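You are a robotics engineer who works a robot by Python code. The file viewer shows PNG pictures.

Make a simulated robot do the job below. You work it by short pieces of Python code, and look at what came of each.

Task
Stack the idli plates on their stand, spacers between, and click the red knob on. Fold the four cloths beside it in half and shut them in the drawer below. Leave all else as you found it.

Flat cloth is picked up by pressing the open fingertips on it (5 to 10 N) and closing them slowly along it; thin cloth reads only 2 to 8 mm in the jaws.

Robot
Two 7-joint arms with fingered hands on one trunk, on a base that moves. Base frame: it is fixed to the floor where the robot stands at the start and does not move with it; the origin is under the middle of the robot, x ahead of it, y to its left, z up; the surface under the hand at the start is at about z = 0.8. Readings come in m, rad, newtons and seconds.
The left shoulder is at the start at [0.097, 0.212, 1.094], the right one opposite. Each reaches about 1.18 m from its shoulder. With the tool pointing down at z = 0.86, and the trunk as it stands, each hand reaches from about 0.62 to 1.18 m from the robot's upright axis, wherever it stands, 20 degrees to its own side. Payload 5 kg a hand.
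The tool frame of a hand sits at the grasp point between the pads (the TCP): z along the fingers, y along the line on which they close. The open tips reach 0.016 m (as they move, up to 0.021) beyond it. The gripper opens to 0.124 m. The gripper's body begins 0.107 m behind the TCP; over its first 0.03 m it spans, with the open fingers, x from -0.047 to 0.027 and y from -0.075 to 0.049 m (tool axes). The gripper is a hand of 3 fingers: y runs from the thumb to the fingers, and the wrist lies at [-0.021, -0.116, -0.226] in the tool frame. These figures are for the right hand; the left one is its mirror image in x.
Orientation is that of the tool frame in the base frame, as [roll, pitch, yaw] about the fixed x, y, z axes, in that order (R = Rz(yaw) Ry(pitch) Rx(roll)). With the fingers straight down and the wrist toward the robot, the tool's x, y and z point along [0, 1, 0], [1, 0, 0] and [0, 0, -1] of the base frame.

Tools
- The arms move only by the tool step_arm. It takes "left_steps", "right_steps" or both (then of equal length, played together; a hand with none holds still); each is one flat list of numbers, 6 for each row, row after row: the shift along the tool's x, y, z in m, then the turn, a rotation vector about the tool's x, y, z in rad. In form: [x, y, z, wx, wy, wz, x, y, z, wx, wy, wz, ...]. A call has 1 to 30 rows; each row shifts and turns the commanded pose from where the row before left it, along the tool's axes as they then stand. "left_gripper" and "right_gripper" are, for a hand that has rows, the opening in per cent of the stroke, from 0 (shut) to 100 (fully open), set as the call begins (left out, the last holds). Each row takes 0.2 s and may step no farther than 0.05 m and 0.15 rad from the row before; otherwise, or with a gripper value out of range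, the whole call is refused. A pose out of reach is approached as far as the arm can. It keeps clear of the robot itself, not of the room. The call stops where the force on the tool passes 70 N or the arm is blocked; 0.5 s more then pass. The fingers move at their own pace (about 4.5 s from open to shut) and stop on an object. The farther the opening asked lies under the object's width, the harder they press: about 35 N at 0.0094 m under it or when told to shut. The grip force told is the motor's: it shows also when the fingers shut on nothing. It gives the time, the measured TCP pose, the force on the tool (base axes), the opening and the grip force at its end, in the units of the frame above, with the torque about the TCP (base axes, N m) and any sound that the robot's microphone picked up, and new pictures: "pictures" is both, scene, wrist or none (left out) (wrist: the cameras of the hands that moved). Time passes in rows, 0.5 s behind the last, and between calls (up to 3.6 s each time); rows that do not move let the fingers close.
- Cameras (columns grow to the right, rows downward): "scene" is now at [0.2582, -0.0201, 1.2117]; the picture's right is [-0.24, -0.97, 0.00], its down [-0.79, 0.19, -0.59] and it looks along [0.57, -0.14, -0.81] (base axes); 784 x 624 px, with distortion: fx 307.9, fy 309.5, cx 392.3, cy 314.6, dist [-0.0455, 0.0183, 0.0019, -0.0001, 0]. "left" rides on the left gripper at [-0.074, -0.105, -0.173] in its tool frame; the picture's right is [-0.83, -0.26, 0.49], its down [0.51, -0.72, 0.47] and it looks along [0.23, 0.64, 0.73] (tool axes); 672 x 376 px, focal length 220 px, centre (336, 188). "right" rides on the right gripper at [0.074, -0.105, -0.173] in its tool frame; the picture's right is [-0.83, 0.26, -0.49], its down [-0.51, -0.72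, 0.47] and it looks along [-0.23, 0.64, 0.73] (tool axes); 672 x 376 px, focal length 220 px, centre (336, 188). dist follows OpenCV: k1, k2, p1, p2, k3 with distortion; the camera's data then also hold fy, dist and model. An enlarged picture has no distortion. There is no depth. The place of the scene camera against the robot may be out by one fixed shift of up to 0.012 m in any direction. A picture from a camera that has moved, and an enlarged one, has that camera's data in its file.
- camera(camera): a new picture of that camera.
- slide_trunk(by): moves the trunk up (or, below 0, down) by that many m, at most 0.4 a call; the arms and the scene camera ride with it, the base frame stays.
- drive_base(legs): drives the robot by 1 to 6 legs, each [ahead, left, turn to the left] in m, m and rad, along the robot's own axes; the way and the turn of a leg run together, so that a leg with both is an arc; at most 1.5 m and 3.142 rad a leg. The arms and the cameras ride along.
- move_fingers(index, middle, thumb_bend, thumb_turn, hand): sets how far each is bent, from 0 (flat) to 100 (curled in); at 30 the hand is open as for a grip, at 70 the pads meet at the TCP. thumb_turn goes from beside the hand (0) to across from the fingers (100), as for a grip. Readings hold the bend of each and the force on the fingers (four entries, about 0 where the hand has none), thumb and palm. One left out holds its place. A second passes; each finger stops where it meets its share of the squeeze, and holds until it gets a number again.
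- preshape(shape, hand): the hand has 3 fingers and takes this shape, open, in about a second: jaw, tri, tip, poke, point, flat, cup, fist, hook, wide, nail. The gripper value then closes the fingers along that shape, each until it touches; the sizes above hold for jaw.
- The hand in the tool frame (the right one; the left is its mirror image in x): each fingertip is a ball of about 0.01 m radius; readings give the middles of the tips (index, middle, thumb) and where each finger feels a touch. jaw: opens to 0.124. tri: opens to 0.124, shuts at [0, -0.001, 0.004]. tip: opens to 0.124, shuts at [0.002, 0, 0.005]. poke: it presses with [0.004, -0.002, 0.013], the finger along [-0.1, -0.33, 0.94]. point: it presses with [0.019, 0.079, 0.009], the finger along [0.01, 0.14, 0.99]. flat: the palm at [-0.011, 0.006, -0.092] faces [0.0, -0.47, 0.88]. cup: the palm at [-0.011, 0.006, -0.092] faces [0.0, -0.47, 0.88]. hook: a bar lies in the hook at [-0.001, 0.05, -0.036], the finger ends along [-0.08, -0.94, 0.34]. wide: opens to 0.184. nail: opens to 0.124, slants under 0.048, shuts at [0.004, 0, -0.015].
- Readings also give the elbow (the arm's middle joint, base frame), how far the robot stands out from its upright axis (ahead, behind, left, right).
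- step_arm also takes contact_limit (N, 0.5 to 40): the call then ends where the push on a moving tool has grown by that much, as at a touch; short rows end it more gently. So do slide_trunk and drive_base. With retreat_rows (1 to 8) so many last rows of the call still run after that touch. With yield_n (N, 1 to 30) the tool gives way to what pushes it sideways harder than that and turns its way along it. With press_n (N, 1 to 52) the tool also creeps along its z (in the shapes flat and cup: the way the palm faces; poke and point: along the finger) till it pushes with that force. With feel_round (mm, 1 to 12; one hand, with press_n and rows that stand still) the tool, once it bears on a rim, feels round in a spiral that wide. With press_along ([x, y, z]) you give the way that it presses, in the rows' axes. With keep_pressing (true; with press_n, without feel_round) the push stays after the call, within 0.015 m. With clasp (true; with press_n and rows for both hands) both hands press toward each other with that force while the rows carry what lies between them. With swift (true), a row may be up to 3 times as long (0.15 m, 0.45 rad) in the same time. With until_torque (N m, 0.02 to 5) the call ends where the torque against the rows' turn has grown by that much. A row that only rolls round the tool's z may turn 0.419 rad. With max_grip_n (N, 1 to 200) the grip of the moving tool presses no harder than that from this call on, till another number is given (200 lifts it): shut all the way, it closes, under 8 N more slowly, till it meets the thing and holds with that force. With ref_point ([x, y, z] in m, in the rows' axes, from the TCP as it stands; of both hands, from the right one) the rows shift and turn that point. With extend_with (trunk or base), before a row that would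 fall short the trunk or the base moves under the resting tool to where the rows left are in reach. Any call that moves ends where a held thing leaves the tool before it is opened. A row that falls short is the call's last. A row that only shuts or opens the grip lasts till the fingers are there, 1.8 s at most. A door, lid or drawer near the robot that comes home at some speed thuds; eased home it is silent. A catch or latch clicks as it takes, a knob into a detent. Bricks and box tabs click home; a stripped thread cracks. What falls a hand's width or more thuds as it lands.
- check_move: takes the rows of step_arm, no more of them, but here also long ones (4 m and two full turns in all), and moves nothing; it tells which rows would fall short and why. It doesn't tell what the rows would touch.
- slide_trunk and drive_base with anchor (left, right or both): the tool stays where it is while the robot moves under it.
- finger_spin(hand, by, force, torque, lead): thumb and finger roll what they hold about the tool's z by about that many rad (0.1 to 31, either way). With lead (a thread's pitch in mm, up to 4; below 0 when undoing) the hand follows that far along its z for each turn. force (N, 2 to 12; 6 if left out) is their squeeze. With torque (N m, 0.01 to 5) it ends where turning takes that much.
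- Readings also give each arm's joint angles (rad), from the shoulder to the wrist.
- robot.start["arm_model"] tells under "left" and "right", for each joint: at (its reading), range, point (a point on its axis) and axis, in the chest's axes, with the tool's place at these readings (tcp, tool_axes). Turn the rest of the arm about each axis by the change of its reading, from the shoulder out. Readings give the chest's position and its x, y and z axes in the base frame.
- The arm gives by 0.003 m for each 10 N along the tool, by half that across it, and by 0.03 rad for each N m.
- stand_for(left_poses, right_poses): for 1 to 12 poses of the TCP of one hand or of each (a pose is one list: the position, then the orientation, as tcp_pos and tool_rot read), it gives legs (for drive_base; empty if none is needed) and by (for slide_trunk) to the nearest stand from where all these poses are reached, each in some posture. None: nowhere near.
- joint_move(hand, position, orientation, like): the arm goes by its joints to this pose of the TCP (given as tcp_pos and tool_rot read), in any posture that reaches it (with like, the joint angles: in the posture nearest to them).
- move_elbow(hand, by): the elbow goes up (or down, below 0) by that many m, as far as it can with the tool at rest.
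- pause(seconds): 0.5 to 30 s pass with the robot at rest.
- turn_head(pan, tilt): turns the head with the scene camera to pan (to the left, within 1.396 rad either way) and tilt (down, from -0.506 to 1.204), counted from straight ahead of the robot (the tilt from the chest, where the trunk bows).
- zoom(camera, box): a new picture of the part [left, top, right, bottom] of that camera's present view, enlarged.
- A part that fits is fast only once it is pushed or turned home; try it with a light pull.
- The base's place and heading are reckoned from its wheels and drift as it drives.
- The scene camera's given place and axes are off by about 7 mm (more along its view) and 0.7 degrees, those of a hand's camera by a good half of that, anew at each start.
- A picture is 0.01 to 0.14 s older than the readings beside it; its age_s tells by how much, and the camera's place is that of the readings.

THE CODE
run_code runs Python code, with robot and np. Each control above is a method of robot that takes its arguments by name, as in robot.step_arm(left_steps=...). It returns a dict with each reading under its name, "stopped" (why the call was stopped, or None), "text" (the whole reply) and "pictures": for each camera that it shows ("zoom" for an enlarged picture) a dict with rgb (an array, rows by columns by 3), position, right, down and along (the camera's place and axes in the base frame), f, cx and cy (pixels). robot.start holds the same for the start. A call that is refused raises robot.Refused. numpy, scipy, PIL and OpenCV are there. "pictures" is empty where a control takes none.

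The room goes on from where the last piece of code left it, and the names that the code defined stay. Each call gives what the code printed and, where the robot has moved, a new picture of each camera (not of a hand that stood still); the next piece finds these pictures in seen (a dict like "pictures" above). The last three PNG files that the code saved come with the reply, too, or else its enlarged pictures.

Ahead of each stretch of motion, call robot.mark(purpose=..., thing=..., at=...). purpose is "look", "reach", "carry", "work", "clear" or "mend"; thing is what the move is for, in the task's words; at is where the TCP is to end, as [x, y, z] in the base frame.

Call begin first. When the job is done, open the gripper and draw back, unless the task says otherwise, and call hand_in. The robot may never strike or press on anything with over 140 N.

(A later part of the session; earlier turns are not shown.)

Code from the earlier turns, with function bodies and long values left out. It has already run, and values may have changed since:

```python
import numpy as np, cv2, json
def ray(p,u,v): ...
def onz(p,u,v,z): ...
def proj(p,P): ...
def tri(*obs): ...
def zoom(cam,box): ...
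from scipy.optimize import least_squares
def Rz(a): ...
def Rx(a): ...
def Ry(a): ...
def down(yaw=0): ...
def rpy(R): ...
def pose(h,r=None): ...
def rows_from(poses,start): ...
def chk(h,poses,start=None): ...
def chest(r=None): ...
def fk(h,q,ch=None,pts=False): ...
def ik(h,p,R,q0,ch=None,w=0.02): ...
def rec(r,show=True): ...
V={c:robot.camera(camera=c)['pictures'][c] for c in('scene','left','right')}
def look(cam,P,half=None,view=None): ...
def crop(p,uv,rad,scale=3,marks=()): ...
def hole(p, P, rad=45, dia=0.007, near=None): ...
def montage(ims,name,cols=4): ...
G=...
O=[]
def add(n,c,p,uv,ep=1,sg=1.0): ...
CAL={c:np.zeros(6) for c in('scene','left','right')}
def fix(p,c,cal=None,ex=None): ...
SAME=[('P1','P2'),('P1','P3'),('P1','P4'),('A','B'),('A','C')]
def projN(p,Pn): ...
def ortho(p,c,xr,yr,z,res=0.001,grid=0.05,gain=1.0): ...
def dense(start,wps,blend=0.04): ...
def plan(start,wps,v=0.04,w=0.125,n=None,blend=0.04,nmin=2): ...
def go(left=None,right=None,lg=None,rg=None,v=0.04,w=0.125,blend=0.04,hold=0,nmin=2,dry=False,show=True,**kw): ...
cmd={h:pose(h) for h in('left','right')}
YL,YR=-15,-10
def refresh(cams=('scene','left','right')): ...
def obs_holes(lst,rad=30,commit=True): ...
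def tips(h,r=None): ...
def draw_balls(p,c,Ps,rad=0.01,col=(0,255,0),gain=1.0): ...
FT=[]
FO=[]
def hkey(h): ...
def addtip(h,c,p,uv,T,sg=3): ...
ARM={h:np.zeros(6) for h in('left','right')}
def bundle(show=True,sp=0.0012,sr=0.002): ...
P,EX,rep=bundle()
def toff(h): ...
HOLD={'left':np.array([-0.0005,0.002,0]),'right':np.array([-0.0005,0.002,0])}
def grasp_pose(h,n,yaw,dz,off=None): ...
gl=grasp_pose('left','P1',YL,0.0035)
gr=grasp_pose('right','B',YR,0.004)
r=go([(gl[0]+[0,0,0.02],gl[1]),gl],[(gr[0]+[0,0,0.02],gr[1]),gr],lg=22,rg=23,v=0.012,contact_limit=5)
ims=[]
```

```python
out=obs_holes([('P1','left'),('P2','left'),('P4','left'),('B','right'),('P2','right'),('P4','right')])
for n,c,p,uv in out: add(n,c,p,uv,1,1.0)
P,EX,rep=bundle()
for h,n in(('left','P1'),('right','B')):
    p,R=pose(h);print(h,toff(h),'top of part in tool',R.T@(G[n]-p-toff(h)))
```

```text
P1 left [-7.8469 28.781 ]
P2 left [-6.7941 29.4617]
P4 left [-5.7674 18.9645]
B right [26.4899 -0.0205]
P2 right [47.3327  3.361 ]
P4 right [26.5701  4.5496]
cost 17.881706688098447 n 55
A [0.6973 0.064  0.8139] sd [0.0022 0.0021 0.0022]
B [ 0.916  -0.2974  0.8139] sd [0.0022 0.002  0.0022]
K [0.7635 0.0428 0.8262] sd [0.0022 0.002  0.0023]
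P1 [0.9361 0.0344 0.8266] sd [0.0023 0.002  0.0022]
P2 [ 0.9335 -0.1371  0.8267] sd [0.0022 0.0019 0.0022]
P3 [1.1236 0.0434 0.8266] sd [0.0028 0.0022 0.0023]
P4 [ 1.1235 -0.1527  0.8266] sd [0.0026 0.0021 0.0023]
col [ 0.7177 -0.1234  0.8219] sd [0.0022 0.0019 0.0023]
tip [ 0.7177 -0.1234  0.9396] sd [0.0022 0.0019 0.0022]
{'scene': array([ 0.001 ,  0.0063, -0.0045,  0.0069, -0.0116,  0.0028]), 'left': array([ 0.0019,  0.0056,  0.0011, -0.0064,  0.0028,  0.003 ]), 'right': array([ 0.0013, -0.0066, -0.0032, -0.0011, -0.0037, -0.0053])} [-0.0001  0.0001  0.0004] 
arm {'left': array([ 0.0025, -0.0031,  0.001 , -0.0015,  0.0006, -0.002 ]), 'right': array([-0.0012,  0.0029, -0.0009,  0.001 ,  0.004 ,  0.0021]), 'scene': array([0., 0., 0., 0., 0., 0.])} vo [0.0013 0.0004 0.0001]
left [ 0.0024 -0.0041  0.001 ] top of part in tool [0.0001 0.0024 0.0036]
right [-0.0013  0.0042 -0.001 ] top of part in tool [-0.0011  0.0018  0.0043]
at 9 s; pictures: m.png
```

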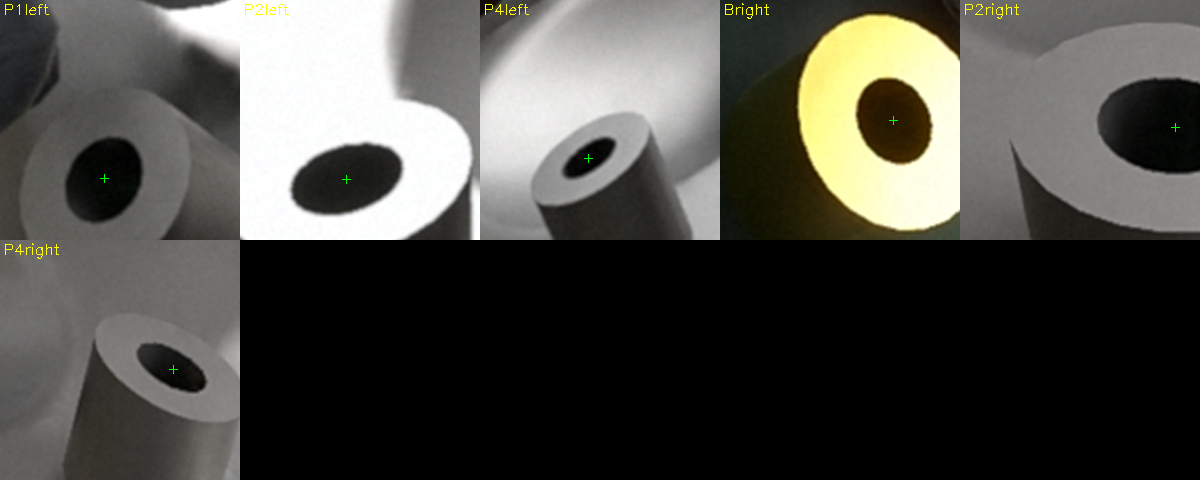

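```python
def full(p,c):
    k=(c,tuple(np.round(p['position'],3)))
    return fix(p,c,None,ARM[c]+EX.get(k,0))
def rel(h,d,R=None): return (cmd[h][0]+np.array(d,float),cmd[h][1] if R is None else R)
robot.mark(purpose='reach',thing='idli plate and spacer',at=(cmd['left'][0]-[0,0,0.0025]).tolist())
r=go([rel('left',[0.0003,0.0005,-0.0026])],[rel('right',[0,-0.0003,-0.003])],v=0.002,contact_limit=4)
def still(hs,n=1,**kw):
    return rec(robot.step_arm(**{h+'_steps':[0.0]*6*n for h in hs},**kw))
r=still(('left','right'),4,left_gripper=0,right_gripper=0,max_grip_n=18)
print(r['left_fingertips'],r['right_fingertips']);print(r['text'])
```

```text
t 10.1 stopped: stopped in row 4 (left hand): the force on the tool changed by as much as was asked; the commanded pose now lies on the row's line, as far along as the tool got
left [0.9313, 0.04, 0.8289] [3.14, 0.0, 1.311] F [0.1, 0.0, 0.6] M [-0.01, 0.03, 0.0] w 0.028 g 0.0 ff [0.0, 0.2, 0.0, 0.0, 0.4, 0.1]
right [0.9161, -0.3005, 0.8177] [3.14, 0.002, 1.394] F [-0.1, 0.0, 0.8] M [0.01, 0.04, 0.0] w 0.0283 g 0.1 ff [0.0, 0.0, 0.0, 0.0, 0.1, 0.0]
{"left joints allow a turn about the tool's z of": [3.316, -2.443], "right joints allow a turn about the tool's z of": [5.411, -0.698], 'robot x, y, heading': [0.0886, -0.0491, -0.005], 'chest position': [0.1715, -0.05, 1.1059], 'stopped in row 4 (left hand)': "the force on the tool changed by as much as was asked; the commanded pose now lies on the row's line, as far along as the tool got"}
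  left rows 4 err [-0.0008 -0.0001  0.0025] [-0.0004 -0.0015  0.002 ] q [1.588, 0.545, -0.805, 1.759, 0.724, -1.491, 0.569] elbow [0.549, 0.387, 0.874]
  right rows 4 err [0.0002 0.0002 0.0016] [-0.0022 -0.0012 -0.0023] q [1.477, 0.728, -0.688, 1.843, -2.534, 1.593, -2.311] elbow [0.4858, -0.5628, 0.87]
t 12.1 stopped: None
left [0.9314, 0.0399, 0.8286] [3.14, 0.0, 1.311] F [-0.1, 0.2, 0.0] M [-0.03, -0.02, -0.03] w 0.0056 g 12.6 ff [7.6, 9.8, 0.0, 0.0, 12.4, 0.1]
right [0.9161, -0.3006, 0.8178] [3.138, 0.003, 1.394] F [-0.5, 0.0, 1.4] M [-0.03, 0.02, -0.02] w 0.007 g 12.2 ff [6.4, 8.9, 0.0, 0.0, 13.0, 0.1]
{"left joints allow a turn about the tool's z of": [3.316, -2.443], "right joints allow a turn about the tool's z of": [5.411, -0.698], 'robot x, y, heading': [0.0886, -0.0491, -0.005], 'chest position': [0.1715, -0.0501, 1.1059]}
[[-0.0115, 0.0109, 0.005], [0.0119, 0.01, 0.005], [-0.0019, -0.0127, 0.0031]] [[0.0116, 0.0128, 0.0052], [-0.012, 0.0147, 0.0057], [0.0003, -0.0135, 0.0037]]
time_s: 12.1
left_tcp_pos: [0.9314, 0.0399, 0.8286]
left_tool_rot: [3.14, 0.0, 1.311]
left_force: [-0.1, 0.2, 0.0]
left_mean force: [0.05, 0.26, 0.47]
left_moment: [-0.03, -0.02, -0.03]
left_gripper_width: 0.0056
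left_grasp_force: 12.6
left_shape: tri
left_bend: [69.0, 70.0, 68.0, 100.0]
left_finger forces: [7.6, 9.8, 0.0, 0.0, 12.4, 0.1]
left_fingertips: [[-0.0115, 0.0109, 0.005], [0.0119, 0.01, 0.005], [-0.0019, -0.0127, 0.0031]]
left_touch: [[-0.0056, 0.0079, 0.0037], [0.0058, 0.007, 0.0066], [-0.0011, -0.0057, 0.0035]]
left_joint angles: [1.588, 0.545, -0.805, 1.761, 0.723, -1.491, 0.567]
left_elbow: [0.549, 0.387, 0.874]
right_tcp_pos: [0.9161, -0.3006, 0.8178]
right_tool_rot: [3.138, 0.003, 1.394]
right_force: [-0.5, 0.0, 1.4]
right_mean force: [-0.45, 0.02, 1.32]
right_moment: [-0.03, 0.02, -0.02]
right_gripper_width: 0.007
right_grasp_force: 12.2
right_shape: tri
right_bend: [69.0, 67.0, 68.0, 100.0]
right_finger forces: [6.4, 8.9, 0.0, 0.0, 13.0, 0.1]
right_fingertips: [[0.0116, 0.0128, 0.0052], [-0.012, 0.0147, 0.0057], [0.0003, -0.0135, 0.0037]]
right_touch: [[0.0055, 0.0073, 0.0054], [-0.0073, 0.0095, 0.0052], [-0.0012, -0.0055, 0.0041]]
right_joint angles: [1.477, 0.728, -0.688, 1.845, -2.536, 1.593, -2.311]
right_elbow: [0.4858, -0.5628, 0.87]
left joints allow a turn about the tool's z of: [3.316, -2.443]
right joints allow a turn about the tool's z of: [5.411, -0.698]
trunk travel left (down, up): [-0.283, 0.28]
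robot x, y, heading: [0.0886, -0.0491, -0.005]
stands out: [0.91, 0.3, 0.53, 0.61]
chest position: [0.1715, -0.0501, 1.1059]
chest axes: [[0.8114, -0.0002, -0.5845], [0.0002, 1.0, 0.0], [0.5845, -0.0001, 0.8114]]
head pan, tilt: [-0.239, 0.941]
at 12 s; pictures: scene, right, left
```

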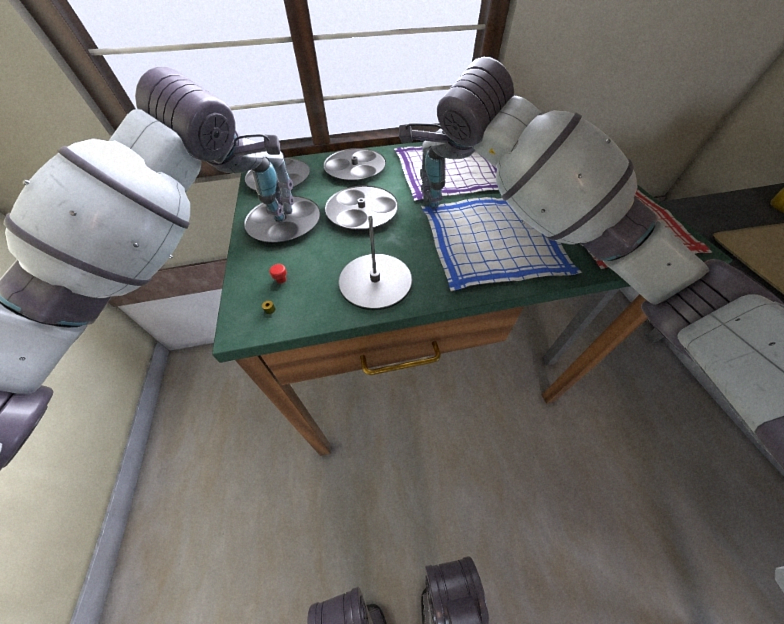

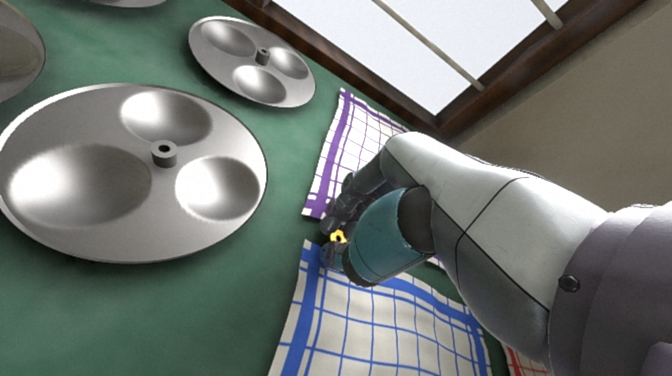

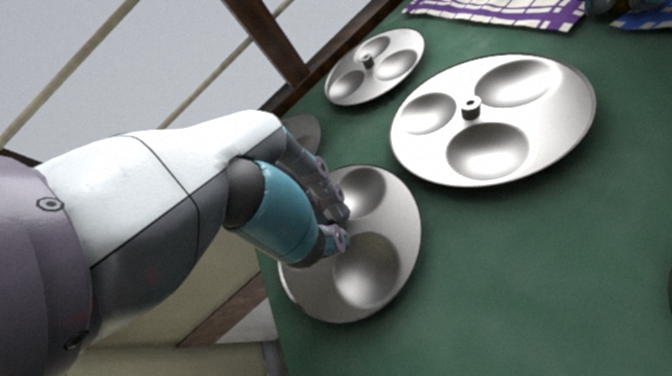

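```python
def quad(lst,name='m.png',gam=0.75,half=None):
    refresh();ims=[];ps=[]
    for c,X in lst:
        p=look(c,X,half=half or (56 if c!='scene' else 60));im=(255*(p['rgb']/255.)**gam).astype(np.uint8);ps.append(p)
        ims.append(im if c!='scene' else im[127:127+376,56:56+672])
    montage(ims,name,2);return ps
ps=quad([('left',G['P1']),('right',G['B']),('scene',G['P1']),('scene',G['B'])])
```

```text
at 12 s; pictures: m.png
```

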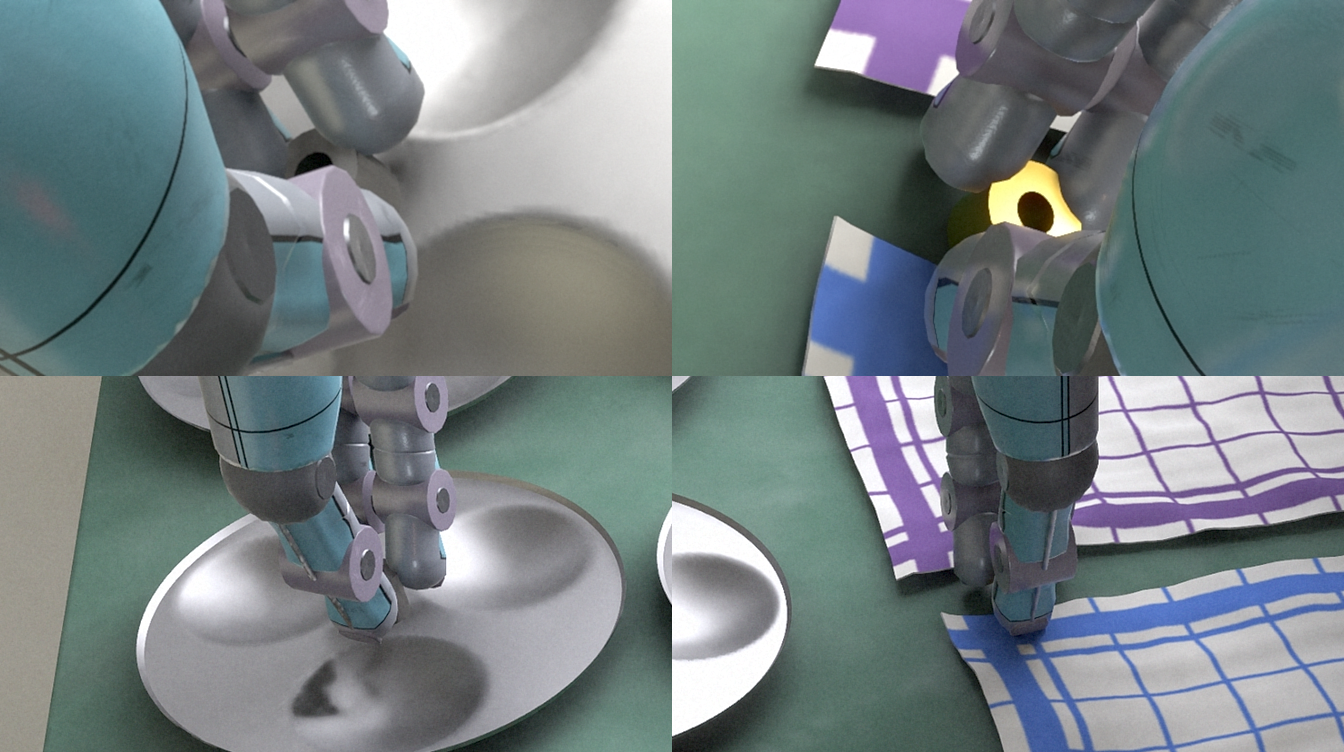

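```python
def cam_at(h,p,R):
    p0,R0_=pose(h);v=V[h];T=R@R0_.T
    q=dict(v);q.update(position=p+T@(v['position']-p0),right=T@v['right'],down=T@v['down'],along=T@v['along']);return q
refresh()
tip=G['tip']
for P_,yaw in(((0.72,-0.33,0.97),15),((0.70,-0.33,0.97),15),((0.70,-0.33,0.98),5),((0.73,-0.34,0.98),25)):
    q=cam_at('right',np.array(P_),down(yaw))
    rim=np.array([proj(q,tip+[0.074*np.cos(t),0.074*np.sin(t),0.025]) for t in np.linspace(0,6.28,24)])
    print(P_,yaw,'cam',q['position'],'rim',rim.min(0),rim.max(0),'col',proj(q,G['col']),'tip',proj(q,tip))
    print(chk('right',[(np.array([0.916,-0.30,0.9]),down(YR)),(np.array(P_),down(yaw))]).split('\n')[0])
print(cam_at('left',np.array([0.713,-0.119,0.98]),down(YL))['position'])
```

```text
(0.72, -0.33, 0.97) 15 cam [ 0.6    -0.2857  1.1438] rim [41.3648 30.3173] [253.8442 154.9723] col [175.7107 170.8829] tip [171.0061 108.3845]
every row is in reach
(0.7, -0.33, 0.97) 15 cam [ 0.58   -0.2857  1.1438] rim [76.9224 28.7787] [266.4019 144.2314] col [188.9676 163.8309] tip [189.4158 102.378 ]
every row is in reach
(0.7, -0.33, 0.98) 5 cam [ 0.5895 -0.2655  1.1538] rim [15.0568 42.8992] [240.3274 171.8821] col [164.7311 180.7953] tip [155.5699 121.1805]
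every row is in reach
(0.73, -0.34, 0.98) 25 cam [ 0.6041 -0.3172  1.1538] rim [83.7676 31.4835] [262.7784 140.8165] col [189.1617 160.9605] tip [189.6676 101.5277]
every row is in reach
[ 0.5932 -0.1631  1.1532]
at 12 s; pictures: scene
```

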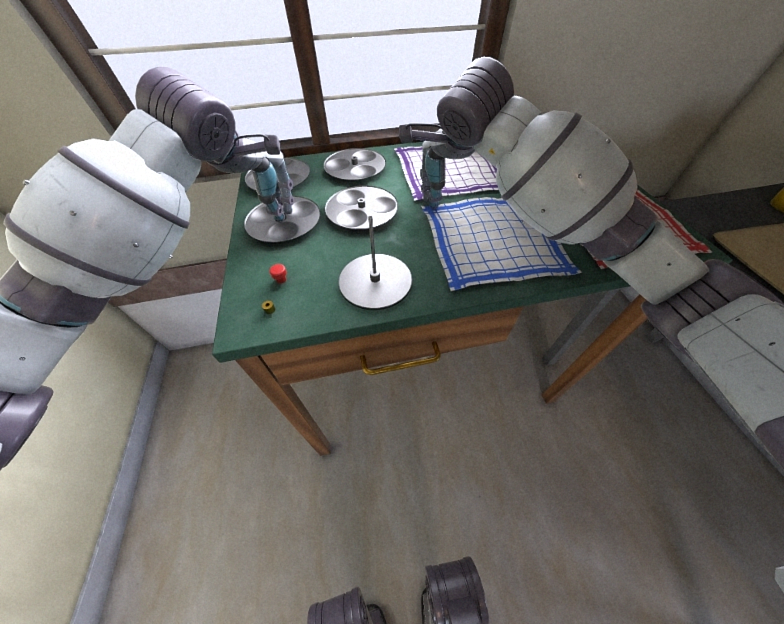

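```python
robot.mark(purpose='carry',thing='idli plate and spacer',at=[0.714,-0.118,0.98])
r=go([rel('left',[0,0,0.06])],[rel('right',[0,0,0.06])],v=0.015)
print(r['left_touch'],r['right_touch'])
```

```text
t 13.7 stopped: None
left [0.9316, 0.0395, 0.8884] [3.14, 0.0, 1.311] F [-0.2, 0.0, -1.5] M [-0.01, -0.03, 0.0] w 0.0039 g 17.9 ff [8.4, 10.3, 0.0, 0.0, 15.5, 0.1]
right [0.9155, -0.3008, 0.8777] [3.138, 0.002, 1.394] F [-0.3, 0.1, 0.1] M [-0.02, -0.01, -0.01] w 0.007 g 12.6 ff [6.5, 8.7, 0.0, 0.0, 12.6, 0.0]
{"left joints allow a turn about the tool's z of": [3.316, -2.443], "right joints allow a turn about the tool's z of": [5.411, -0.698], 'robot x, y, heading': [0.0886, -0.0491, -0.005], 'chest position': [0.1717, -0.0501, 1.1059]}
  left rows 6 err [ 0.0003 -0.0005 -0.0005] [ 0. -0. -0.] q [1.662, 0.527, -0.773, 1.763, 0.77, -1.576, 0.562] elbow [0.5681, 0.3802, 0.9002]
  right rows 6 err [-0.0006 -0.0003  0.    ] [-0.0004 -0.002   0.    ] q [1.566, 0.728, -0.679, 1.854, -2.477, 1.676, -2.32] elbow [0.5049, -0.563, 0.8981]
[[-0.0071, 0.0074, 0.0047], [0.0068, 0.0059, 0.0044], [-0.0009, -0.005, 0.0045]] [[0.006, 0.0066, 0.0049], [-0.0076, 0.0094, 0.0053], [-0.0013, -0.0061, 0.0048]]
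at 14 s; pictures: scene, right, left
```

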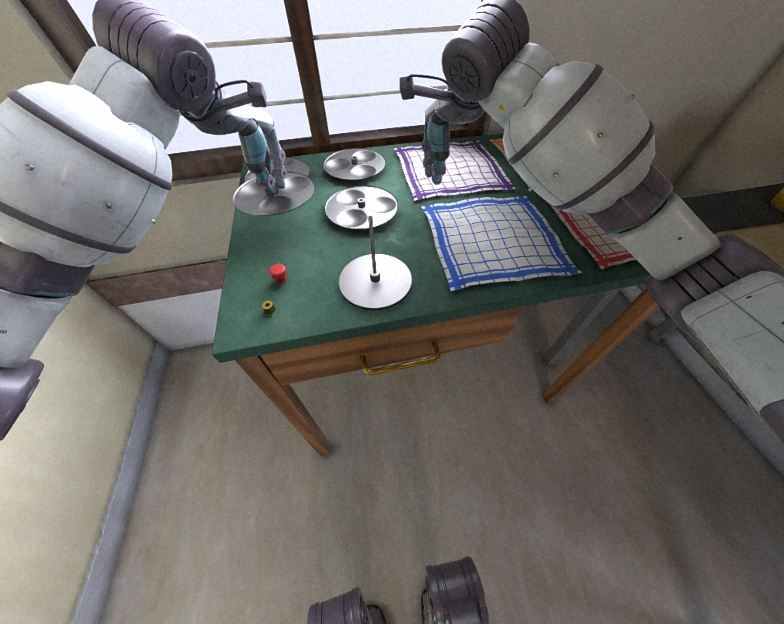

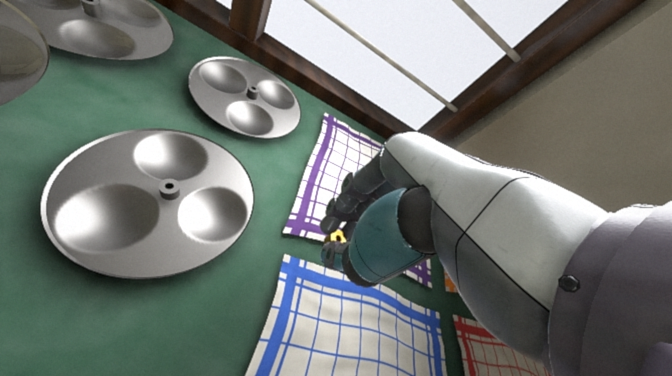

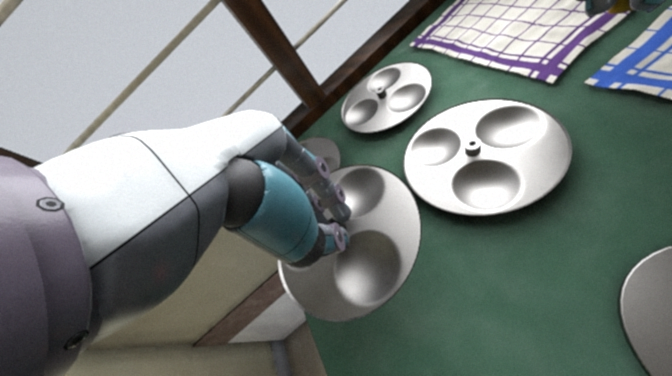

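```python
L=[((0.90,0.02,0.96),cmd['left'][1]),((0.775,-0.06,0.982),cmd['left'][1])]
Rr=[((0.88,-0.31,0.94),down(-3)),((0.715,-0.335,0.975),down(15))]
go(L,Rr,dry=True,v=0.03)
r=go(L,Rr,v=0.03)
ps=quad([('left',G['tip']),('right',G['tip']),('scene',G['tip']),('right',G['col'])])
```

```text
10 ['every row is in reach', 'left fingertips at the last pose, as now bent (base frame): [[0.782, -0.075, 0.977], [0.788, -0.05, 0.977], [0.763, -0.058, 0.979]]']
t 16.1 stopped: None
left [0.7752, -0.0601, 0.9819] [3.138, 0.0, 1.312] F [-0.2, 0.3, -0.8] M [-0.05, 0.01, -0.03] w 0.0039 g 18.4 ff [8.5, 10.3, 0.1, 0.0, 15.6, 0.0]
right [0.7147, -0.3356, 0.9749] [3.141, -0.002, 1.834] F [-0.2, 0.2, 0.0] M [-0.04, -0.02, -0.04] w 0.0039 g 12.7 ff [7.0, 9.5, 0.0, 0.2, 13.3, 0.0]
{"left joints allow a turn about the tool's z of": [3.84, -2.269], "right joints allow a turn about the tool's z of": [5.585, -0.349], 'robot x, y, heading': [0.0886, -0.0491, -0.005], 'chest position': [0.1714, -0.0501, 1.1061]}
  left rows 10 err [ 0.0002 -0.0001 -0.0001] [-0.0005 -0.0019  0.001 ] q [1.913, 0.522, -0.983, 2.096, 0.946, -1.785, 1.016] elbow [0.6059, 0.3741, 0.9939]
  right rows 10 err [-0.0003 -0.0006 -0.0001] [ 0.0021 -0.0001  0.0014] q [1.415, 1.059, -0.349, 2.278, -1.948, 1.665, -2.548] elbow [0.386, -0.673, 0.946]
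at 16 s; pictures: scene, right, left, m.png
```

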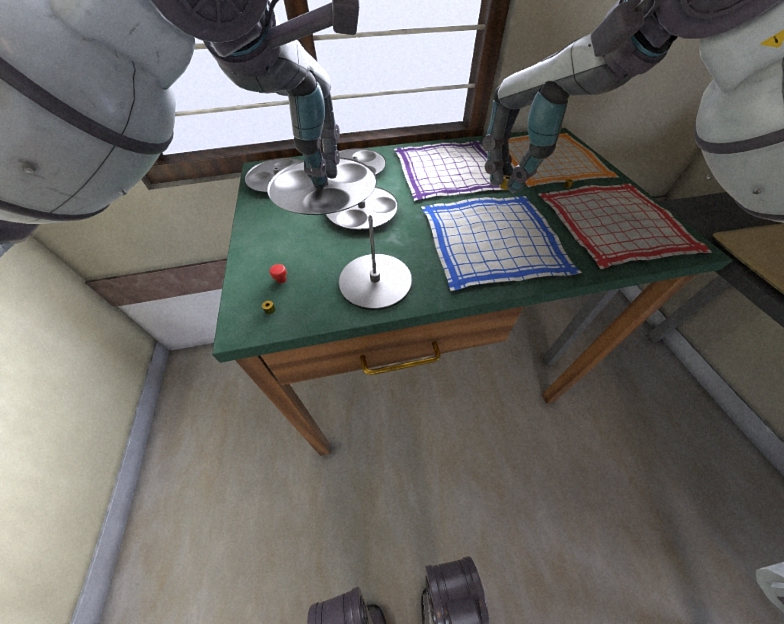

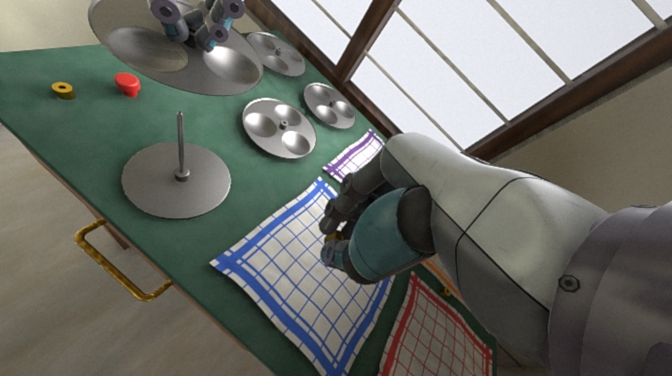

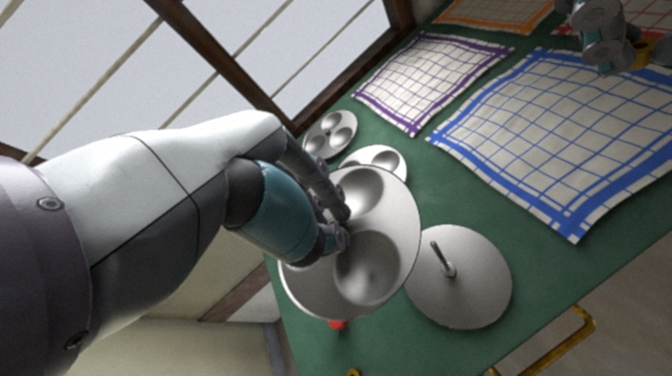

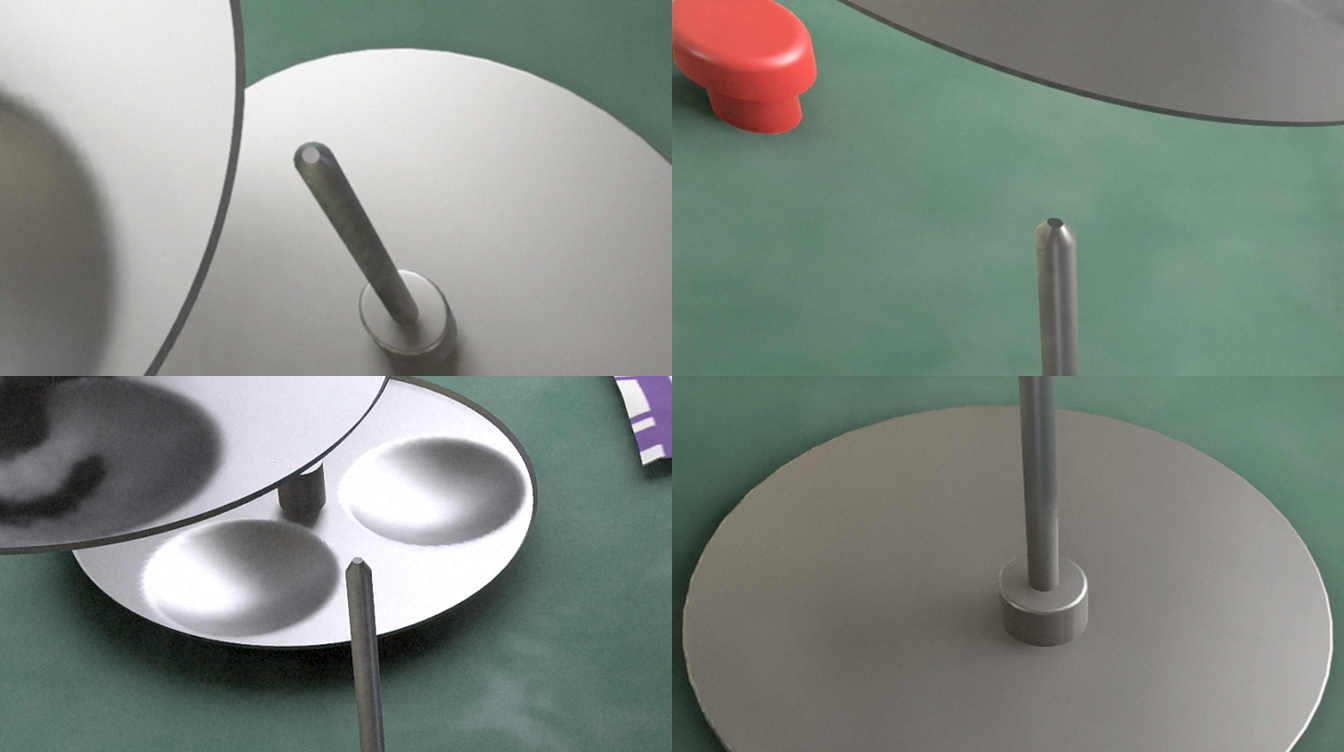

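```python
add('tip','left',ps[0],(311.5,156));add('col','left',ps[0],(404,312),1,1.5)
add('tip','right',ps[1],(383,222.5));add('tip','scene',ps[2],(414.5,311.5));add('col','right',ps[3],(371.5,207),1,1.5)
G['C']=onz(full(V['scene'],'scene'),569,181,0.8139)
def obs_holes(lst,rad=30):
    ims=[];out=[]
    for n,c in lst:
        p=look(c,G[n]);q=full(p,c);uv=hole(q,G[n],rad=rad);out.append((n,c,p,uv))
        im=crop(p,proj(q,G[n]),60,2,[uv]);cv2.putText(im,n+c,(3,14),0,0.5,(255,255,0),1);ims.append(im)
        print(n,c,uv-proj(q,G[n]))
    montage(ims,'m.png',5);return out
out=obs_holes([('C','scene'),('A','scene'),('A','right'),('P2','right'),('P4','right'),('P4','left'),('P3','right')])
pl=look('left',pose('left')[0]);pr=look('right',pose('right')[0])
montage([(255*(pl['rgb']/255.)**0.7).astype(np.uint8),(255*(pr['rgb']/255.)**0.7).astype(np.uint8)],'m2.png',2)
```

```text
C scene [ 5.2997 -1.1414]
A scene [ 0.7694 -0.0887]
A right [-1.0753 -8.9557]
P2 right [-0.6237  0.7808]
P4 right [-0.9684  3.4437]
P4 left [-1.4472 -1.8843]
P3 right [0.7082 2.641 ]
at 16 s; pictures: m.png, m2.png
```

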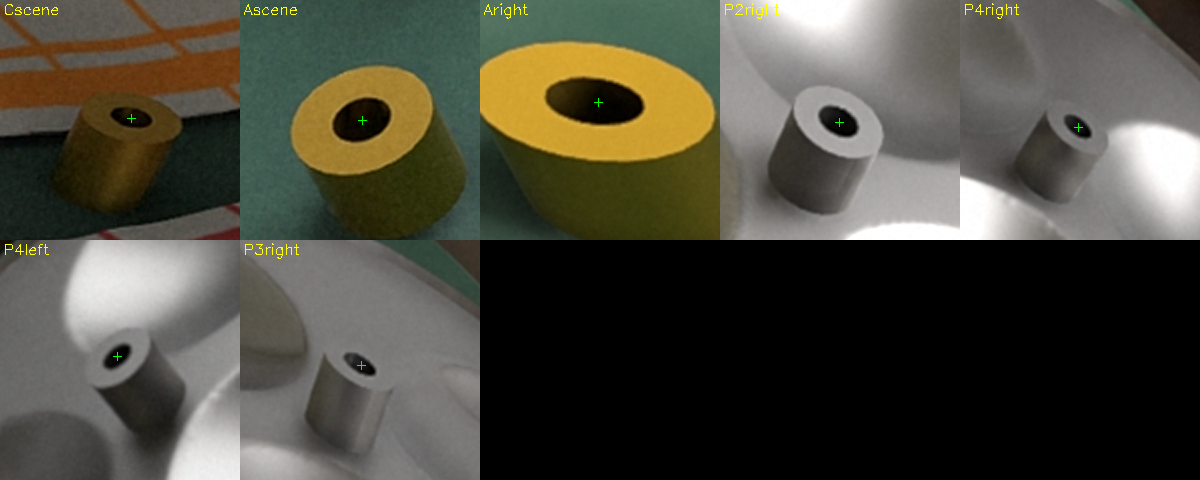

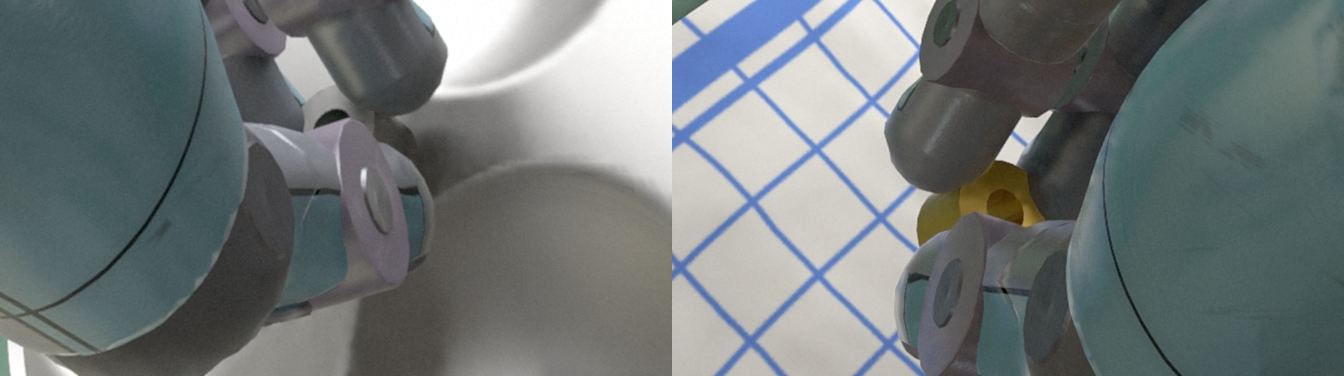

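```python
for n,c,p,uv in out: add(n,c,p,uv,1,1.2)
P,EX,rep=bundle()
def intool(h,p,uv,zt):
    q=full(p,h);o,d=ray(q,*uv);t,R=pose(h);t=t+toff(h);o=R.T@(o-t);d=R.T@d
    return o+d*(zt-o[2])/d[2]
print('toff',toff('left'),toff('right'))
print('hub in left tool',intool('left',pl,(332,129),0.0031),'spacer in right tool',intool('right',pr,(333,209),0.0028))
def circ(c,n,rad,N=120):
    n=np.array(n,float)/np.linalg.norm(n);a=np.cross([0,1,0],n);a/=np.linalg.norm(a);b=np.cross(n,a)
    t=np.linspace(0,2*np.pi,N,endpoint=False)[:,None];return c+rad*(np.cos(t)*a+np.sin(t)*b)
def lookfit(cam,pts,mar=8):
    v=V[cam];u,w=projN(full(v,cam),pts);H,W=v['rgb'].shape[:2]
    return zoom(cam,[max(u.min()-mar,0),max(w.min()-mar,0),min(u.max()+mar,W),min(w.max()+mar,H)])
def overlay(p,c,curves,gam=0.75):
    im=(255*(p['rgb']/255.)**gam).astype(np.uint8).copy();q=full(p,c)
    for X in curves:
        u,v=projN(q,np.array(X))
        for a,b in zip(u,v): cv2.circle(im,(int(round(a*16)),int(round(b*16))),14,(255,0,0),-1,cv2.LINE_AA,4)
    return im
t,R=pose('left');hub=t+toff('left')+R@intool('left',pl,(332,129),0.0031)
C=circ(hub-[0,0,0.011],[0,0,1],0.0735,60)
RP={c:lookfit(c,C) for c in('scene','left','right')}
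C2=circ(G['P4']-[0,0,0.011],[0,0,1],0.0735,60);p4=lookfit('right',circ(G['P2']-[0,0,0.011],[0,0,1],0.0735,60))
montage([overlay(RP['left'],'left',[C]),overlay(RP['right'],'right',[C]),overlay(RP['scene'],'scene',[C])[100:530],overlay(p4,'right',[circ(G['P2']-[0,0,0.011],[0,0,1],0.0735,60)])],'m.png',2)
```

```text
cost 24.09809710407053 n 67
A [0.6973 0.064  0.8141] sd [0.0022 0.002  0.0022]
B [ 0.916  -0.2971  0.8141] sd [0.0022 0.0019 0.0022]
C [ 0.9132 -0.6412  0.8141] sd [0.0029 0.0029 0.0022]
K [0.7633 0.0429 0.8265] sd [0.0022 0.002  0.0023]
P1 [0.9357 0.0346 0.8266] sd [0.0022 0.002  0.0022]
P2 [ 0.9333 -0.1369  0.8266] sd [0.0022 0.0019 0.0022]
P3 [1.1228 0.0437 0.8265] sd [0.0026 0.0022 0.0022]
P4 [ 1.123  -0.1522  0.8266] sd [0.0025 0.0021 0.0022]
col [ 0.718  -0.1234  0.8217] sd [0.0021 0.0019 0.0023]
tip [ 0.7181 -0.1233  0.9397] sd [0.0021 0.0018 0.0022]
{'scene': array([ 0.0007,  0.0054, -0.0049,  0.0054, -0.0112,  0.0017]), 'left': array([ 0.002 ,  0.0056,  0.001 , -0.0068,  0.0032,  0.0027]), 'right': array([ 0.0008, -0.0065, -0.0032, -0.0016, -0.0025, -0.0083])} [-0.0003  0.0002  0.0005] 
arm {'left': array([ 0.0022, -0.0027,  0.0009, -0.0017,  0.001 , -0.0019]), 'right': array([-0.001 ,  0.0025, -0.001 ,  0.0031,  0.0028,  0.0027]), 'scene': array([0., 0., 0., 0., 0., 0.])} vo [0.0014 0.0002 0.0002]
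toff [ 0.0011 -0.0027  0.0008] [-0.0015  0.003  -0.0019]
hub in left tool [-0.0017  0.0035  0.0031] spacer in right tool [-0.0006  0.0037  0.0028]
at 16 s; pictures: m.png
```

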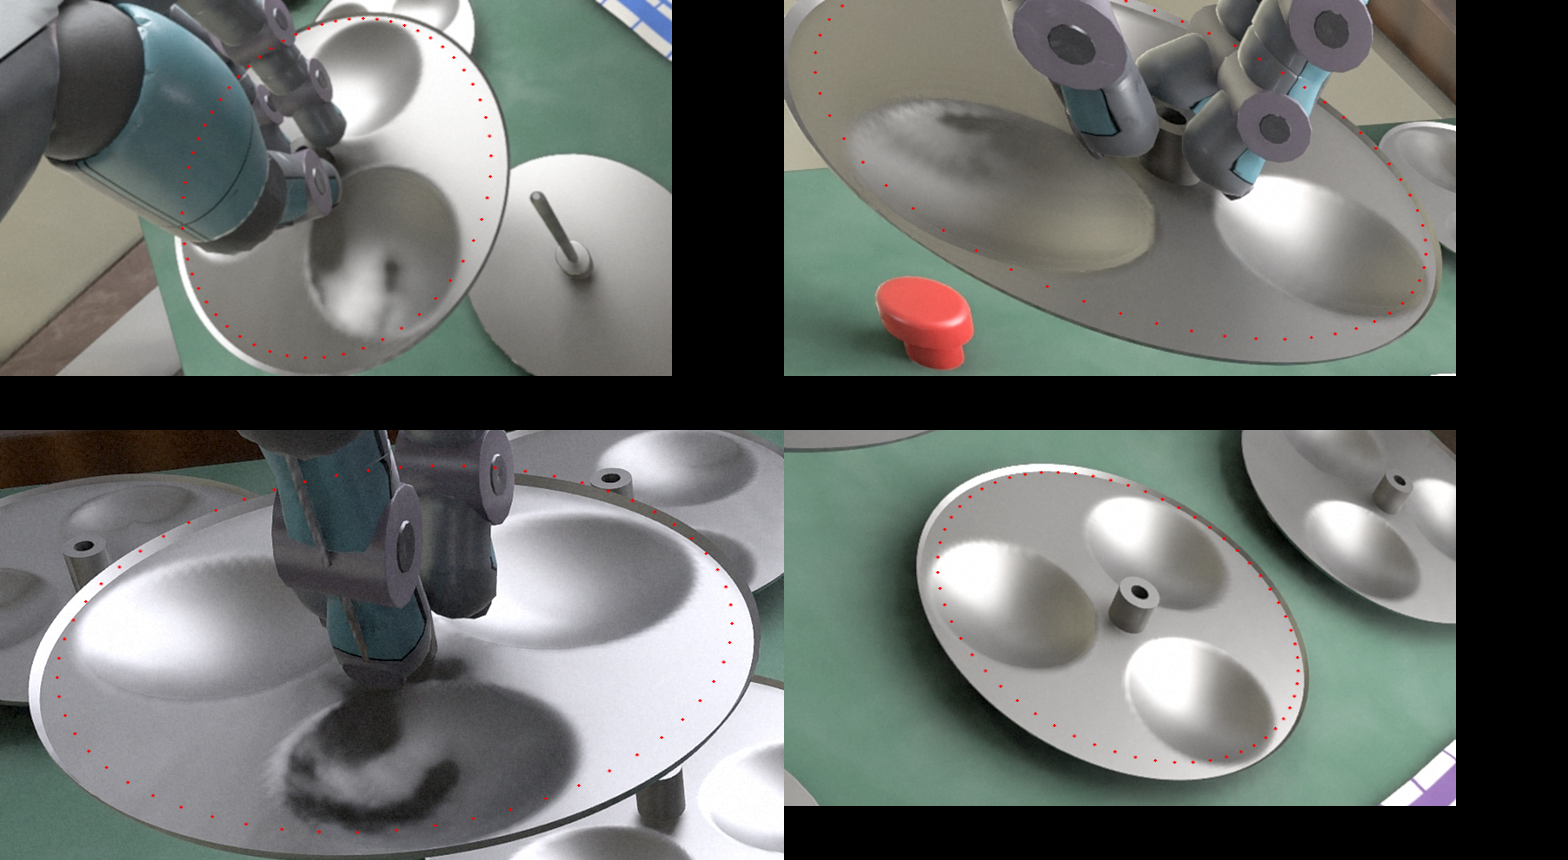

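```python
from scipy.ndimage import map_coordinates
def edges(p,q,pts,win,outer=0.45):
    im=cv2.GaussianBlur(np.sqrt(p['rgb'].astype(np.float32))*16,(0,0),1.0)
    u,v=projN(q,pts);U=np.stack([u,v],1);T=np.roll(U,-1,0)-np.roll(U,1,0);Nn=np.stack([T[:,1],-T[:,0]],1);Nn/=np.linalg.norm(Nn,axis=1)[:,None]
    Nn*=np.sign(((U-U.mean(0))*Nn).sum(1))[:,None]
    s=np.arange(-win,win+0.01,0.25);out=[]
    H,W=im.shape[:2]
    for i in range(len(U)):
        xy=U[i]+s[:,None]*Nn[i]
        if xy.min()<1 or xy[:,0].max()>W-2 or xy[:,1].max()>H-2: continue
        pr=np.stack([map_coordinates(im[...,k],[xy[:,1],xy[:,0]],order=1) for k in range(3)],1)
        g=np.linalg.norm(np.gradient(pr,axis=0),axis=1)*4
        if g.max()<6: continue
        pk=[j for j in range(2,len(s)-2) if g[j]==g[max(0,j-4):j+5].max() and g[j]>max(6,outer*g.max())]
        if not pk: continue
        out.append((i,xy[pk[-1]],Nn[i]))
    return out
def rimfit(views,c0,rad=0.079,fixrad=False,n0=(0,0),wins=(14,8,4,3),prior=None,N=160):
    x=np.r_[c0,n0,rad]
    for win in wins:
        pts=circ(x[:3],[x[3],x[4],1],x[5],N)
        E=[(full(p,c),edges(p,full(p,c),pts,win,0.3)) for c,p in views]
        def f(y):
            pts=circ(y[:3],[y[3],y[4],1],y[5],N);res=[]
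            for q,e in E:
                if not e: continue
                u,v=projN(q,pts[[k[0] for k in e]])
                res+=list(((np.stack([u,v],1)-np.array([k[1] for k in e]))*np.array([k[2] for k in e])).sum(1))
            if fixrad: res.append((y[5]-rad)*1e5)
            if prior is not None: res+=list(prior(y))
            return np.array(res)
        s=least_squares(f,x,x_scale=[1e-3]*3+[1e-2]*2+[1e-3],loss='cauchy',f_scale=max(win/6,0.6));x=s.x
    e=f(x);return x,(np.abs(e)<1).sum(),len(e)
C2=circ(G['P2']-[0,0,0.012],[0,0,1],0.079,60)
x2,a,b=rimfit([('right',p4)],G['P2']-[0,0,0.012],prior=lambda y:(y[:2]-G['P2'][:2])*3e3)
print('P2',x2,a,b,x2[:3]-G['P2'])
C=circ(hub-[0,0,0.012],[0,0,1],0.081,60)
RP={c:lookfit(c,C,10) for c in('scene','left','right')}
x,a,b=rimfit(list(RP.items()),hub-[0,0,0.012])
print('held',x,a,b,'hub guess',hub)
C=circ(x[:3],[x[3],x[4],1],x[5],60)
montage([overlay(RP['left'],'left',[C]),overlay(RP['right'],'right',[C]),overlay(RP['scene'],'scene',[C])[100:530],overlay(p4,'right',[circ(x2[:3],[x2[3],x2[4],1],x2[5],60)])],'m.png',2)
```

```text
P2 [ 0.9333 -0.1366  0.813  -0.0007 -0.0019  0.0801] 145 160 [-0.      0.0003 -0.0136]
held [ 0.7796 -0.0649  0.9654  0.0099 -0.0075  0.08  ] 255 322 hub guess [ 0.7792 -0.0653  0.9796]
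at 16 s; pictures: m.png
```

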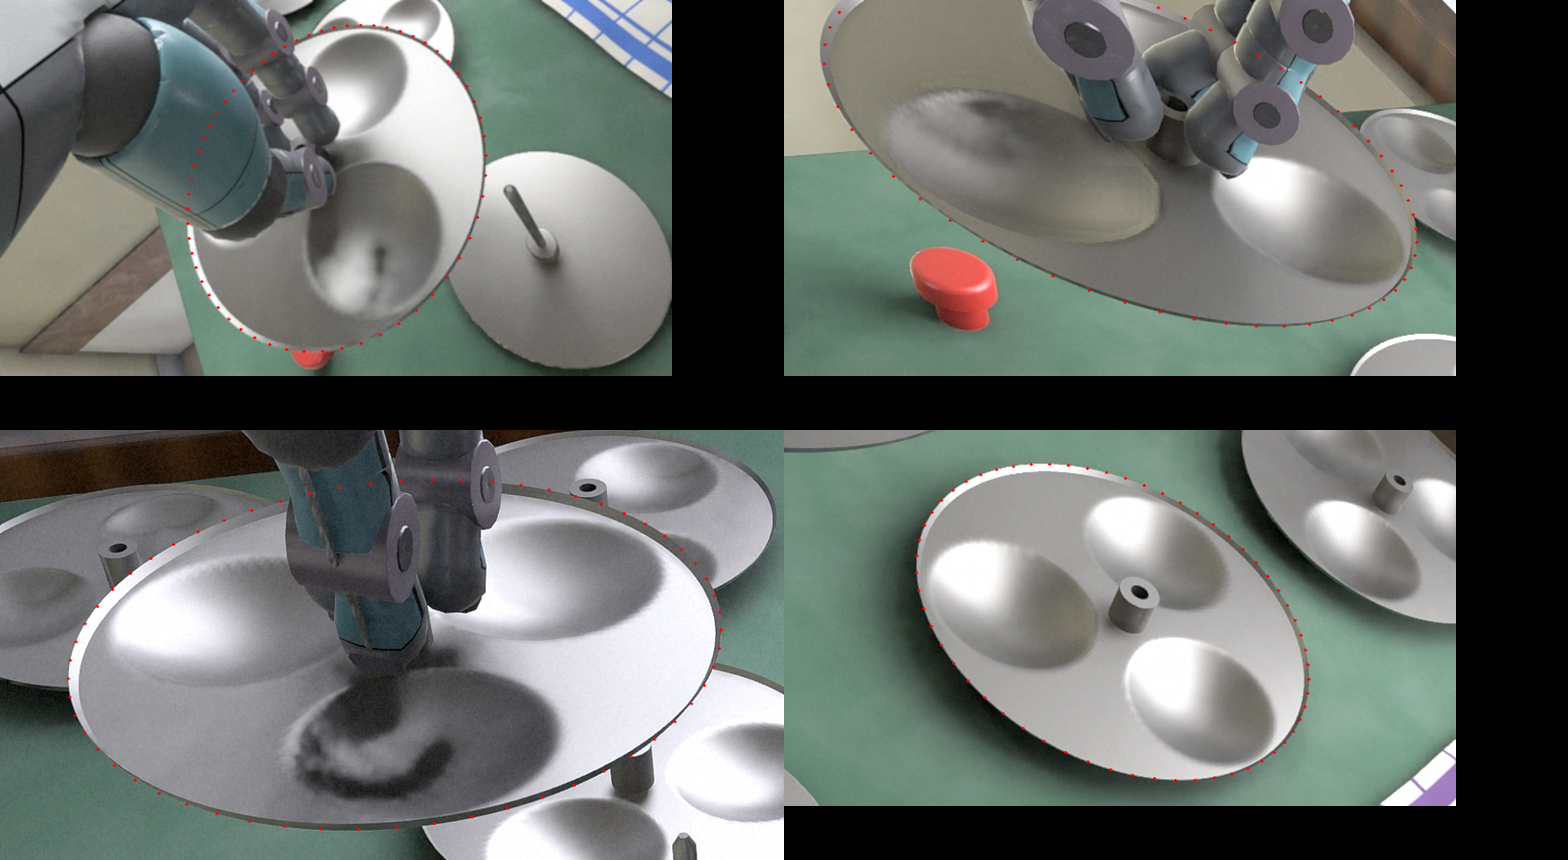

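```python
d=np.r_[G['tip'][:2]-x[:2],0]
robot.mark(purpose='carry',thing='idli plate',at=(cmd['left'][0]+d-[0,0,0.14]).tolist())
r=go([rel('left',d),rel('left',d-[0,0,0.008])],v=0.02,blend=0.01)
def rimnow(c0,cams=('scene','left','right'),save=True):
    refresh()
    C=circ(c0,[0,0,1],0.081,60);RP={c:lookfit(c,C,8) for c in cams}
    x,a,b=rimfit(list(RP.items()),c0,rad=0.08,fixrad=True,wins=(10,6,4,3))
    C=circ(x[:3],[x[3],x[4],1],x[5],60)
    if save: montage([overlay(RP[c],c,[C])[(100 if c=='scene' else 0):530] for c in cams],'m.png',2)
    print('rim',x,a,b);return x,RP
x1,RP=rimnow(x[:3]+d-[0,0,0.008],('scene','right'))
print('offset to rod',G['tip']-x1[:3])
xl,_=rimnow(x1[:3],('left',),False)
```

```text
t 18.0 stopped: None
left [0.7135, -0.1185, 0.9737] [3.138, 0.002, 1.311] F [0.1, 0.3, -1.3] M [-0.04, 0.03, -0.01] w 0.0028 g 17.9 ff [11.1, 12.4, 0.1, 0.0, 16.3, 0.0]
right [0.7146, -0.3354, 0.9751] [-3.14, -0.004, 1.833] F [-0.1, 0.0, -0.2] M [0.0, -0.01, -0.01] w 0.0039 g 12.9 ff [6.5, 8.5, 0.0, 0.1, 12.6, 0.0]
{"left joints allow a turn about the tool's z of": [4.189, -2.094], 'robot x, y, heading': [0.0886, -0.0491, -0.005], 'chest position': [0.1718, -0.0498, 1.1055]}
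  left rows 7 err [ 0.     -0.0001 -0.0003] [-0.0024 -0.0014  0.    ] q [2.077, 0.475, -1.192, 2.183, 1.016, -1.752, 1.276] elbow [0.6271, 0.351, 1.055]
rim [ 0.7163 -0.1233  0.9581  0.0341 -0.0034  0.0799] 240 273
offset to rod [ 0.0018 -0.     -0.0184]
rim [ 0.7191 -0.1228  0.9555  0.0078 -0.0071  0.08  ] 95 118
at 18 s; pictures: scene, left, m.png
```

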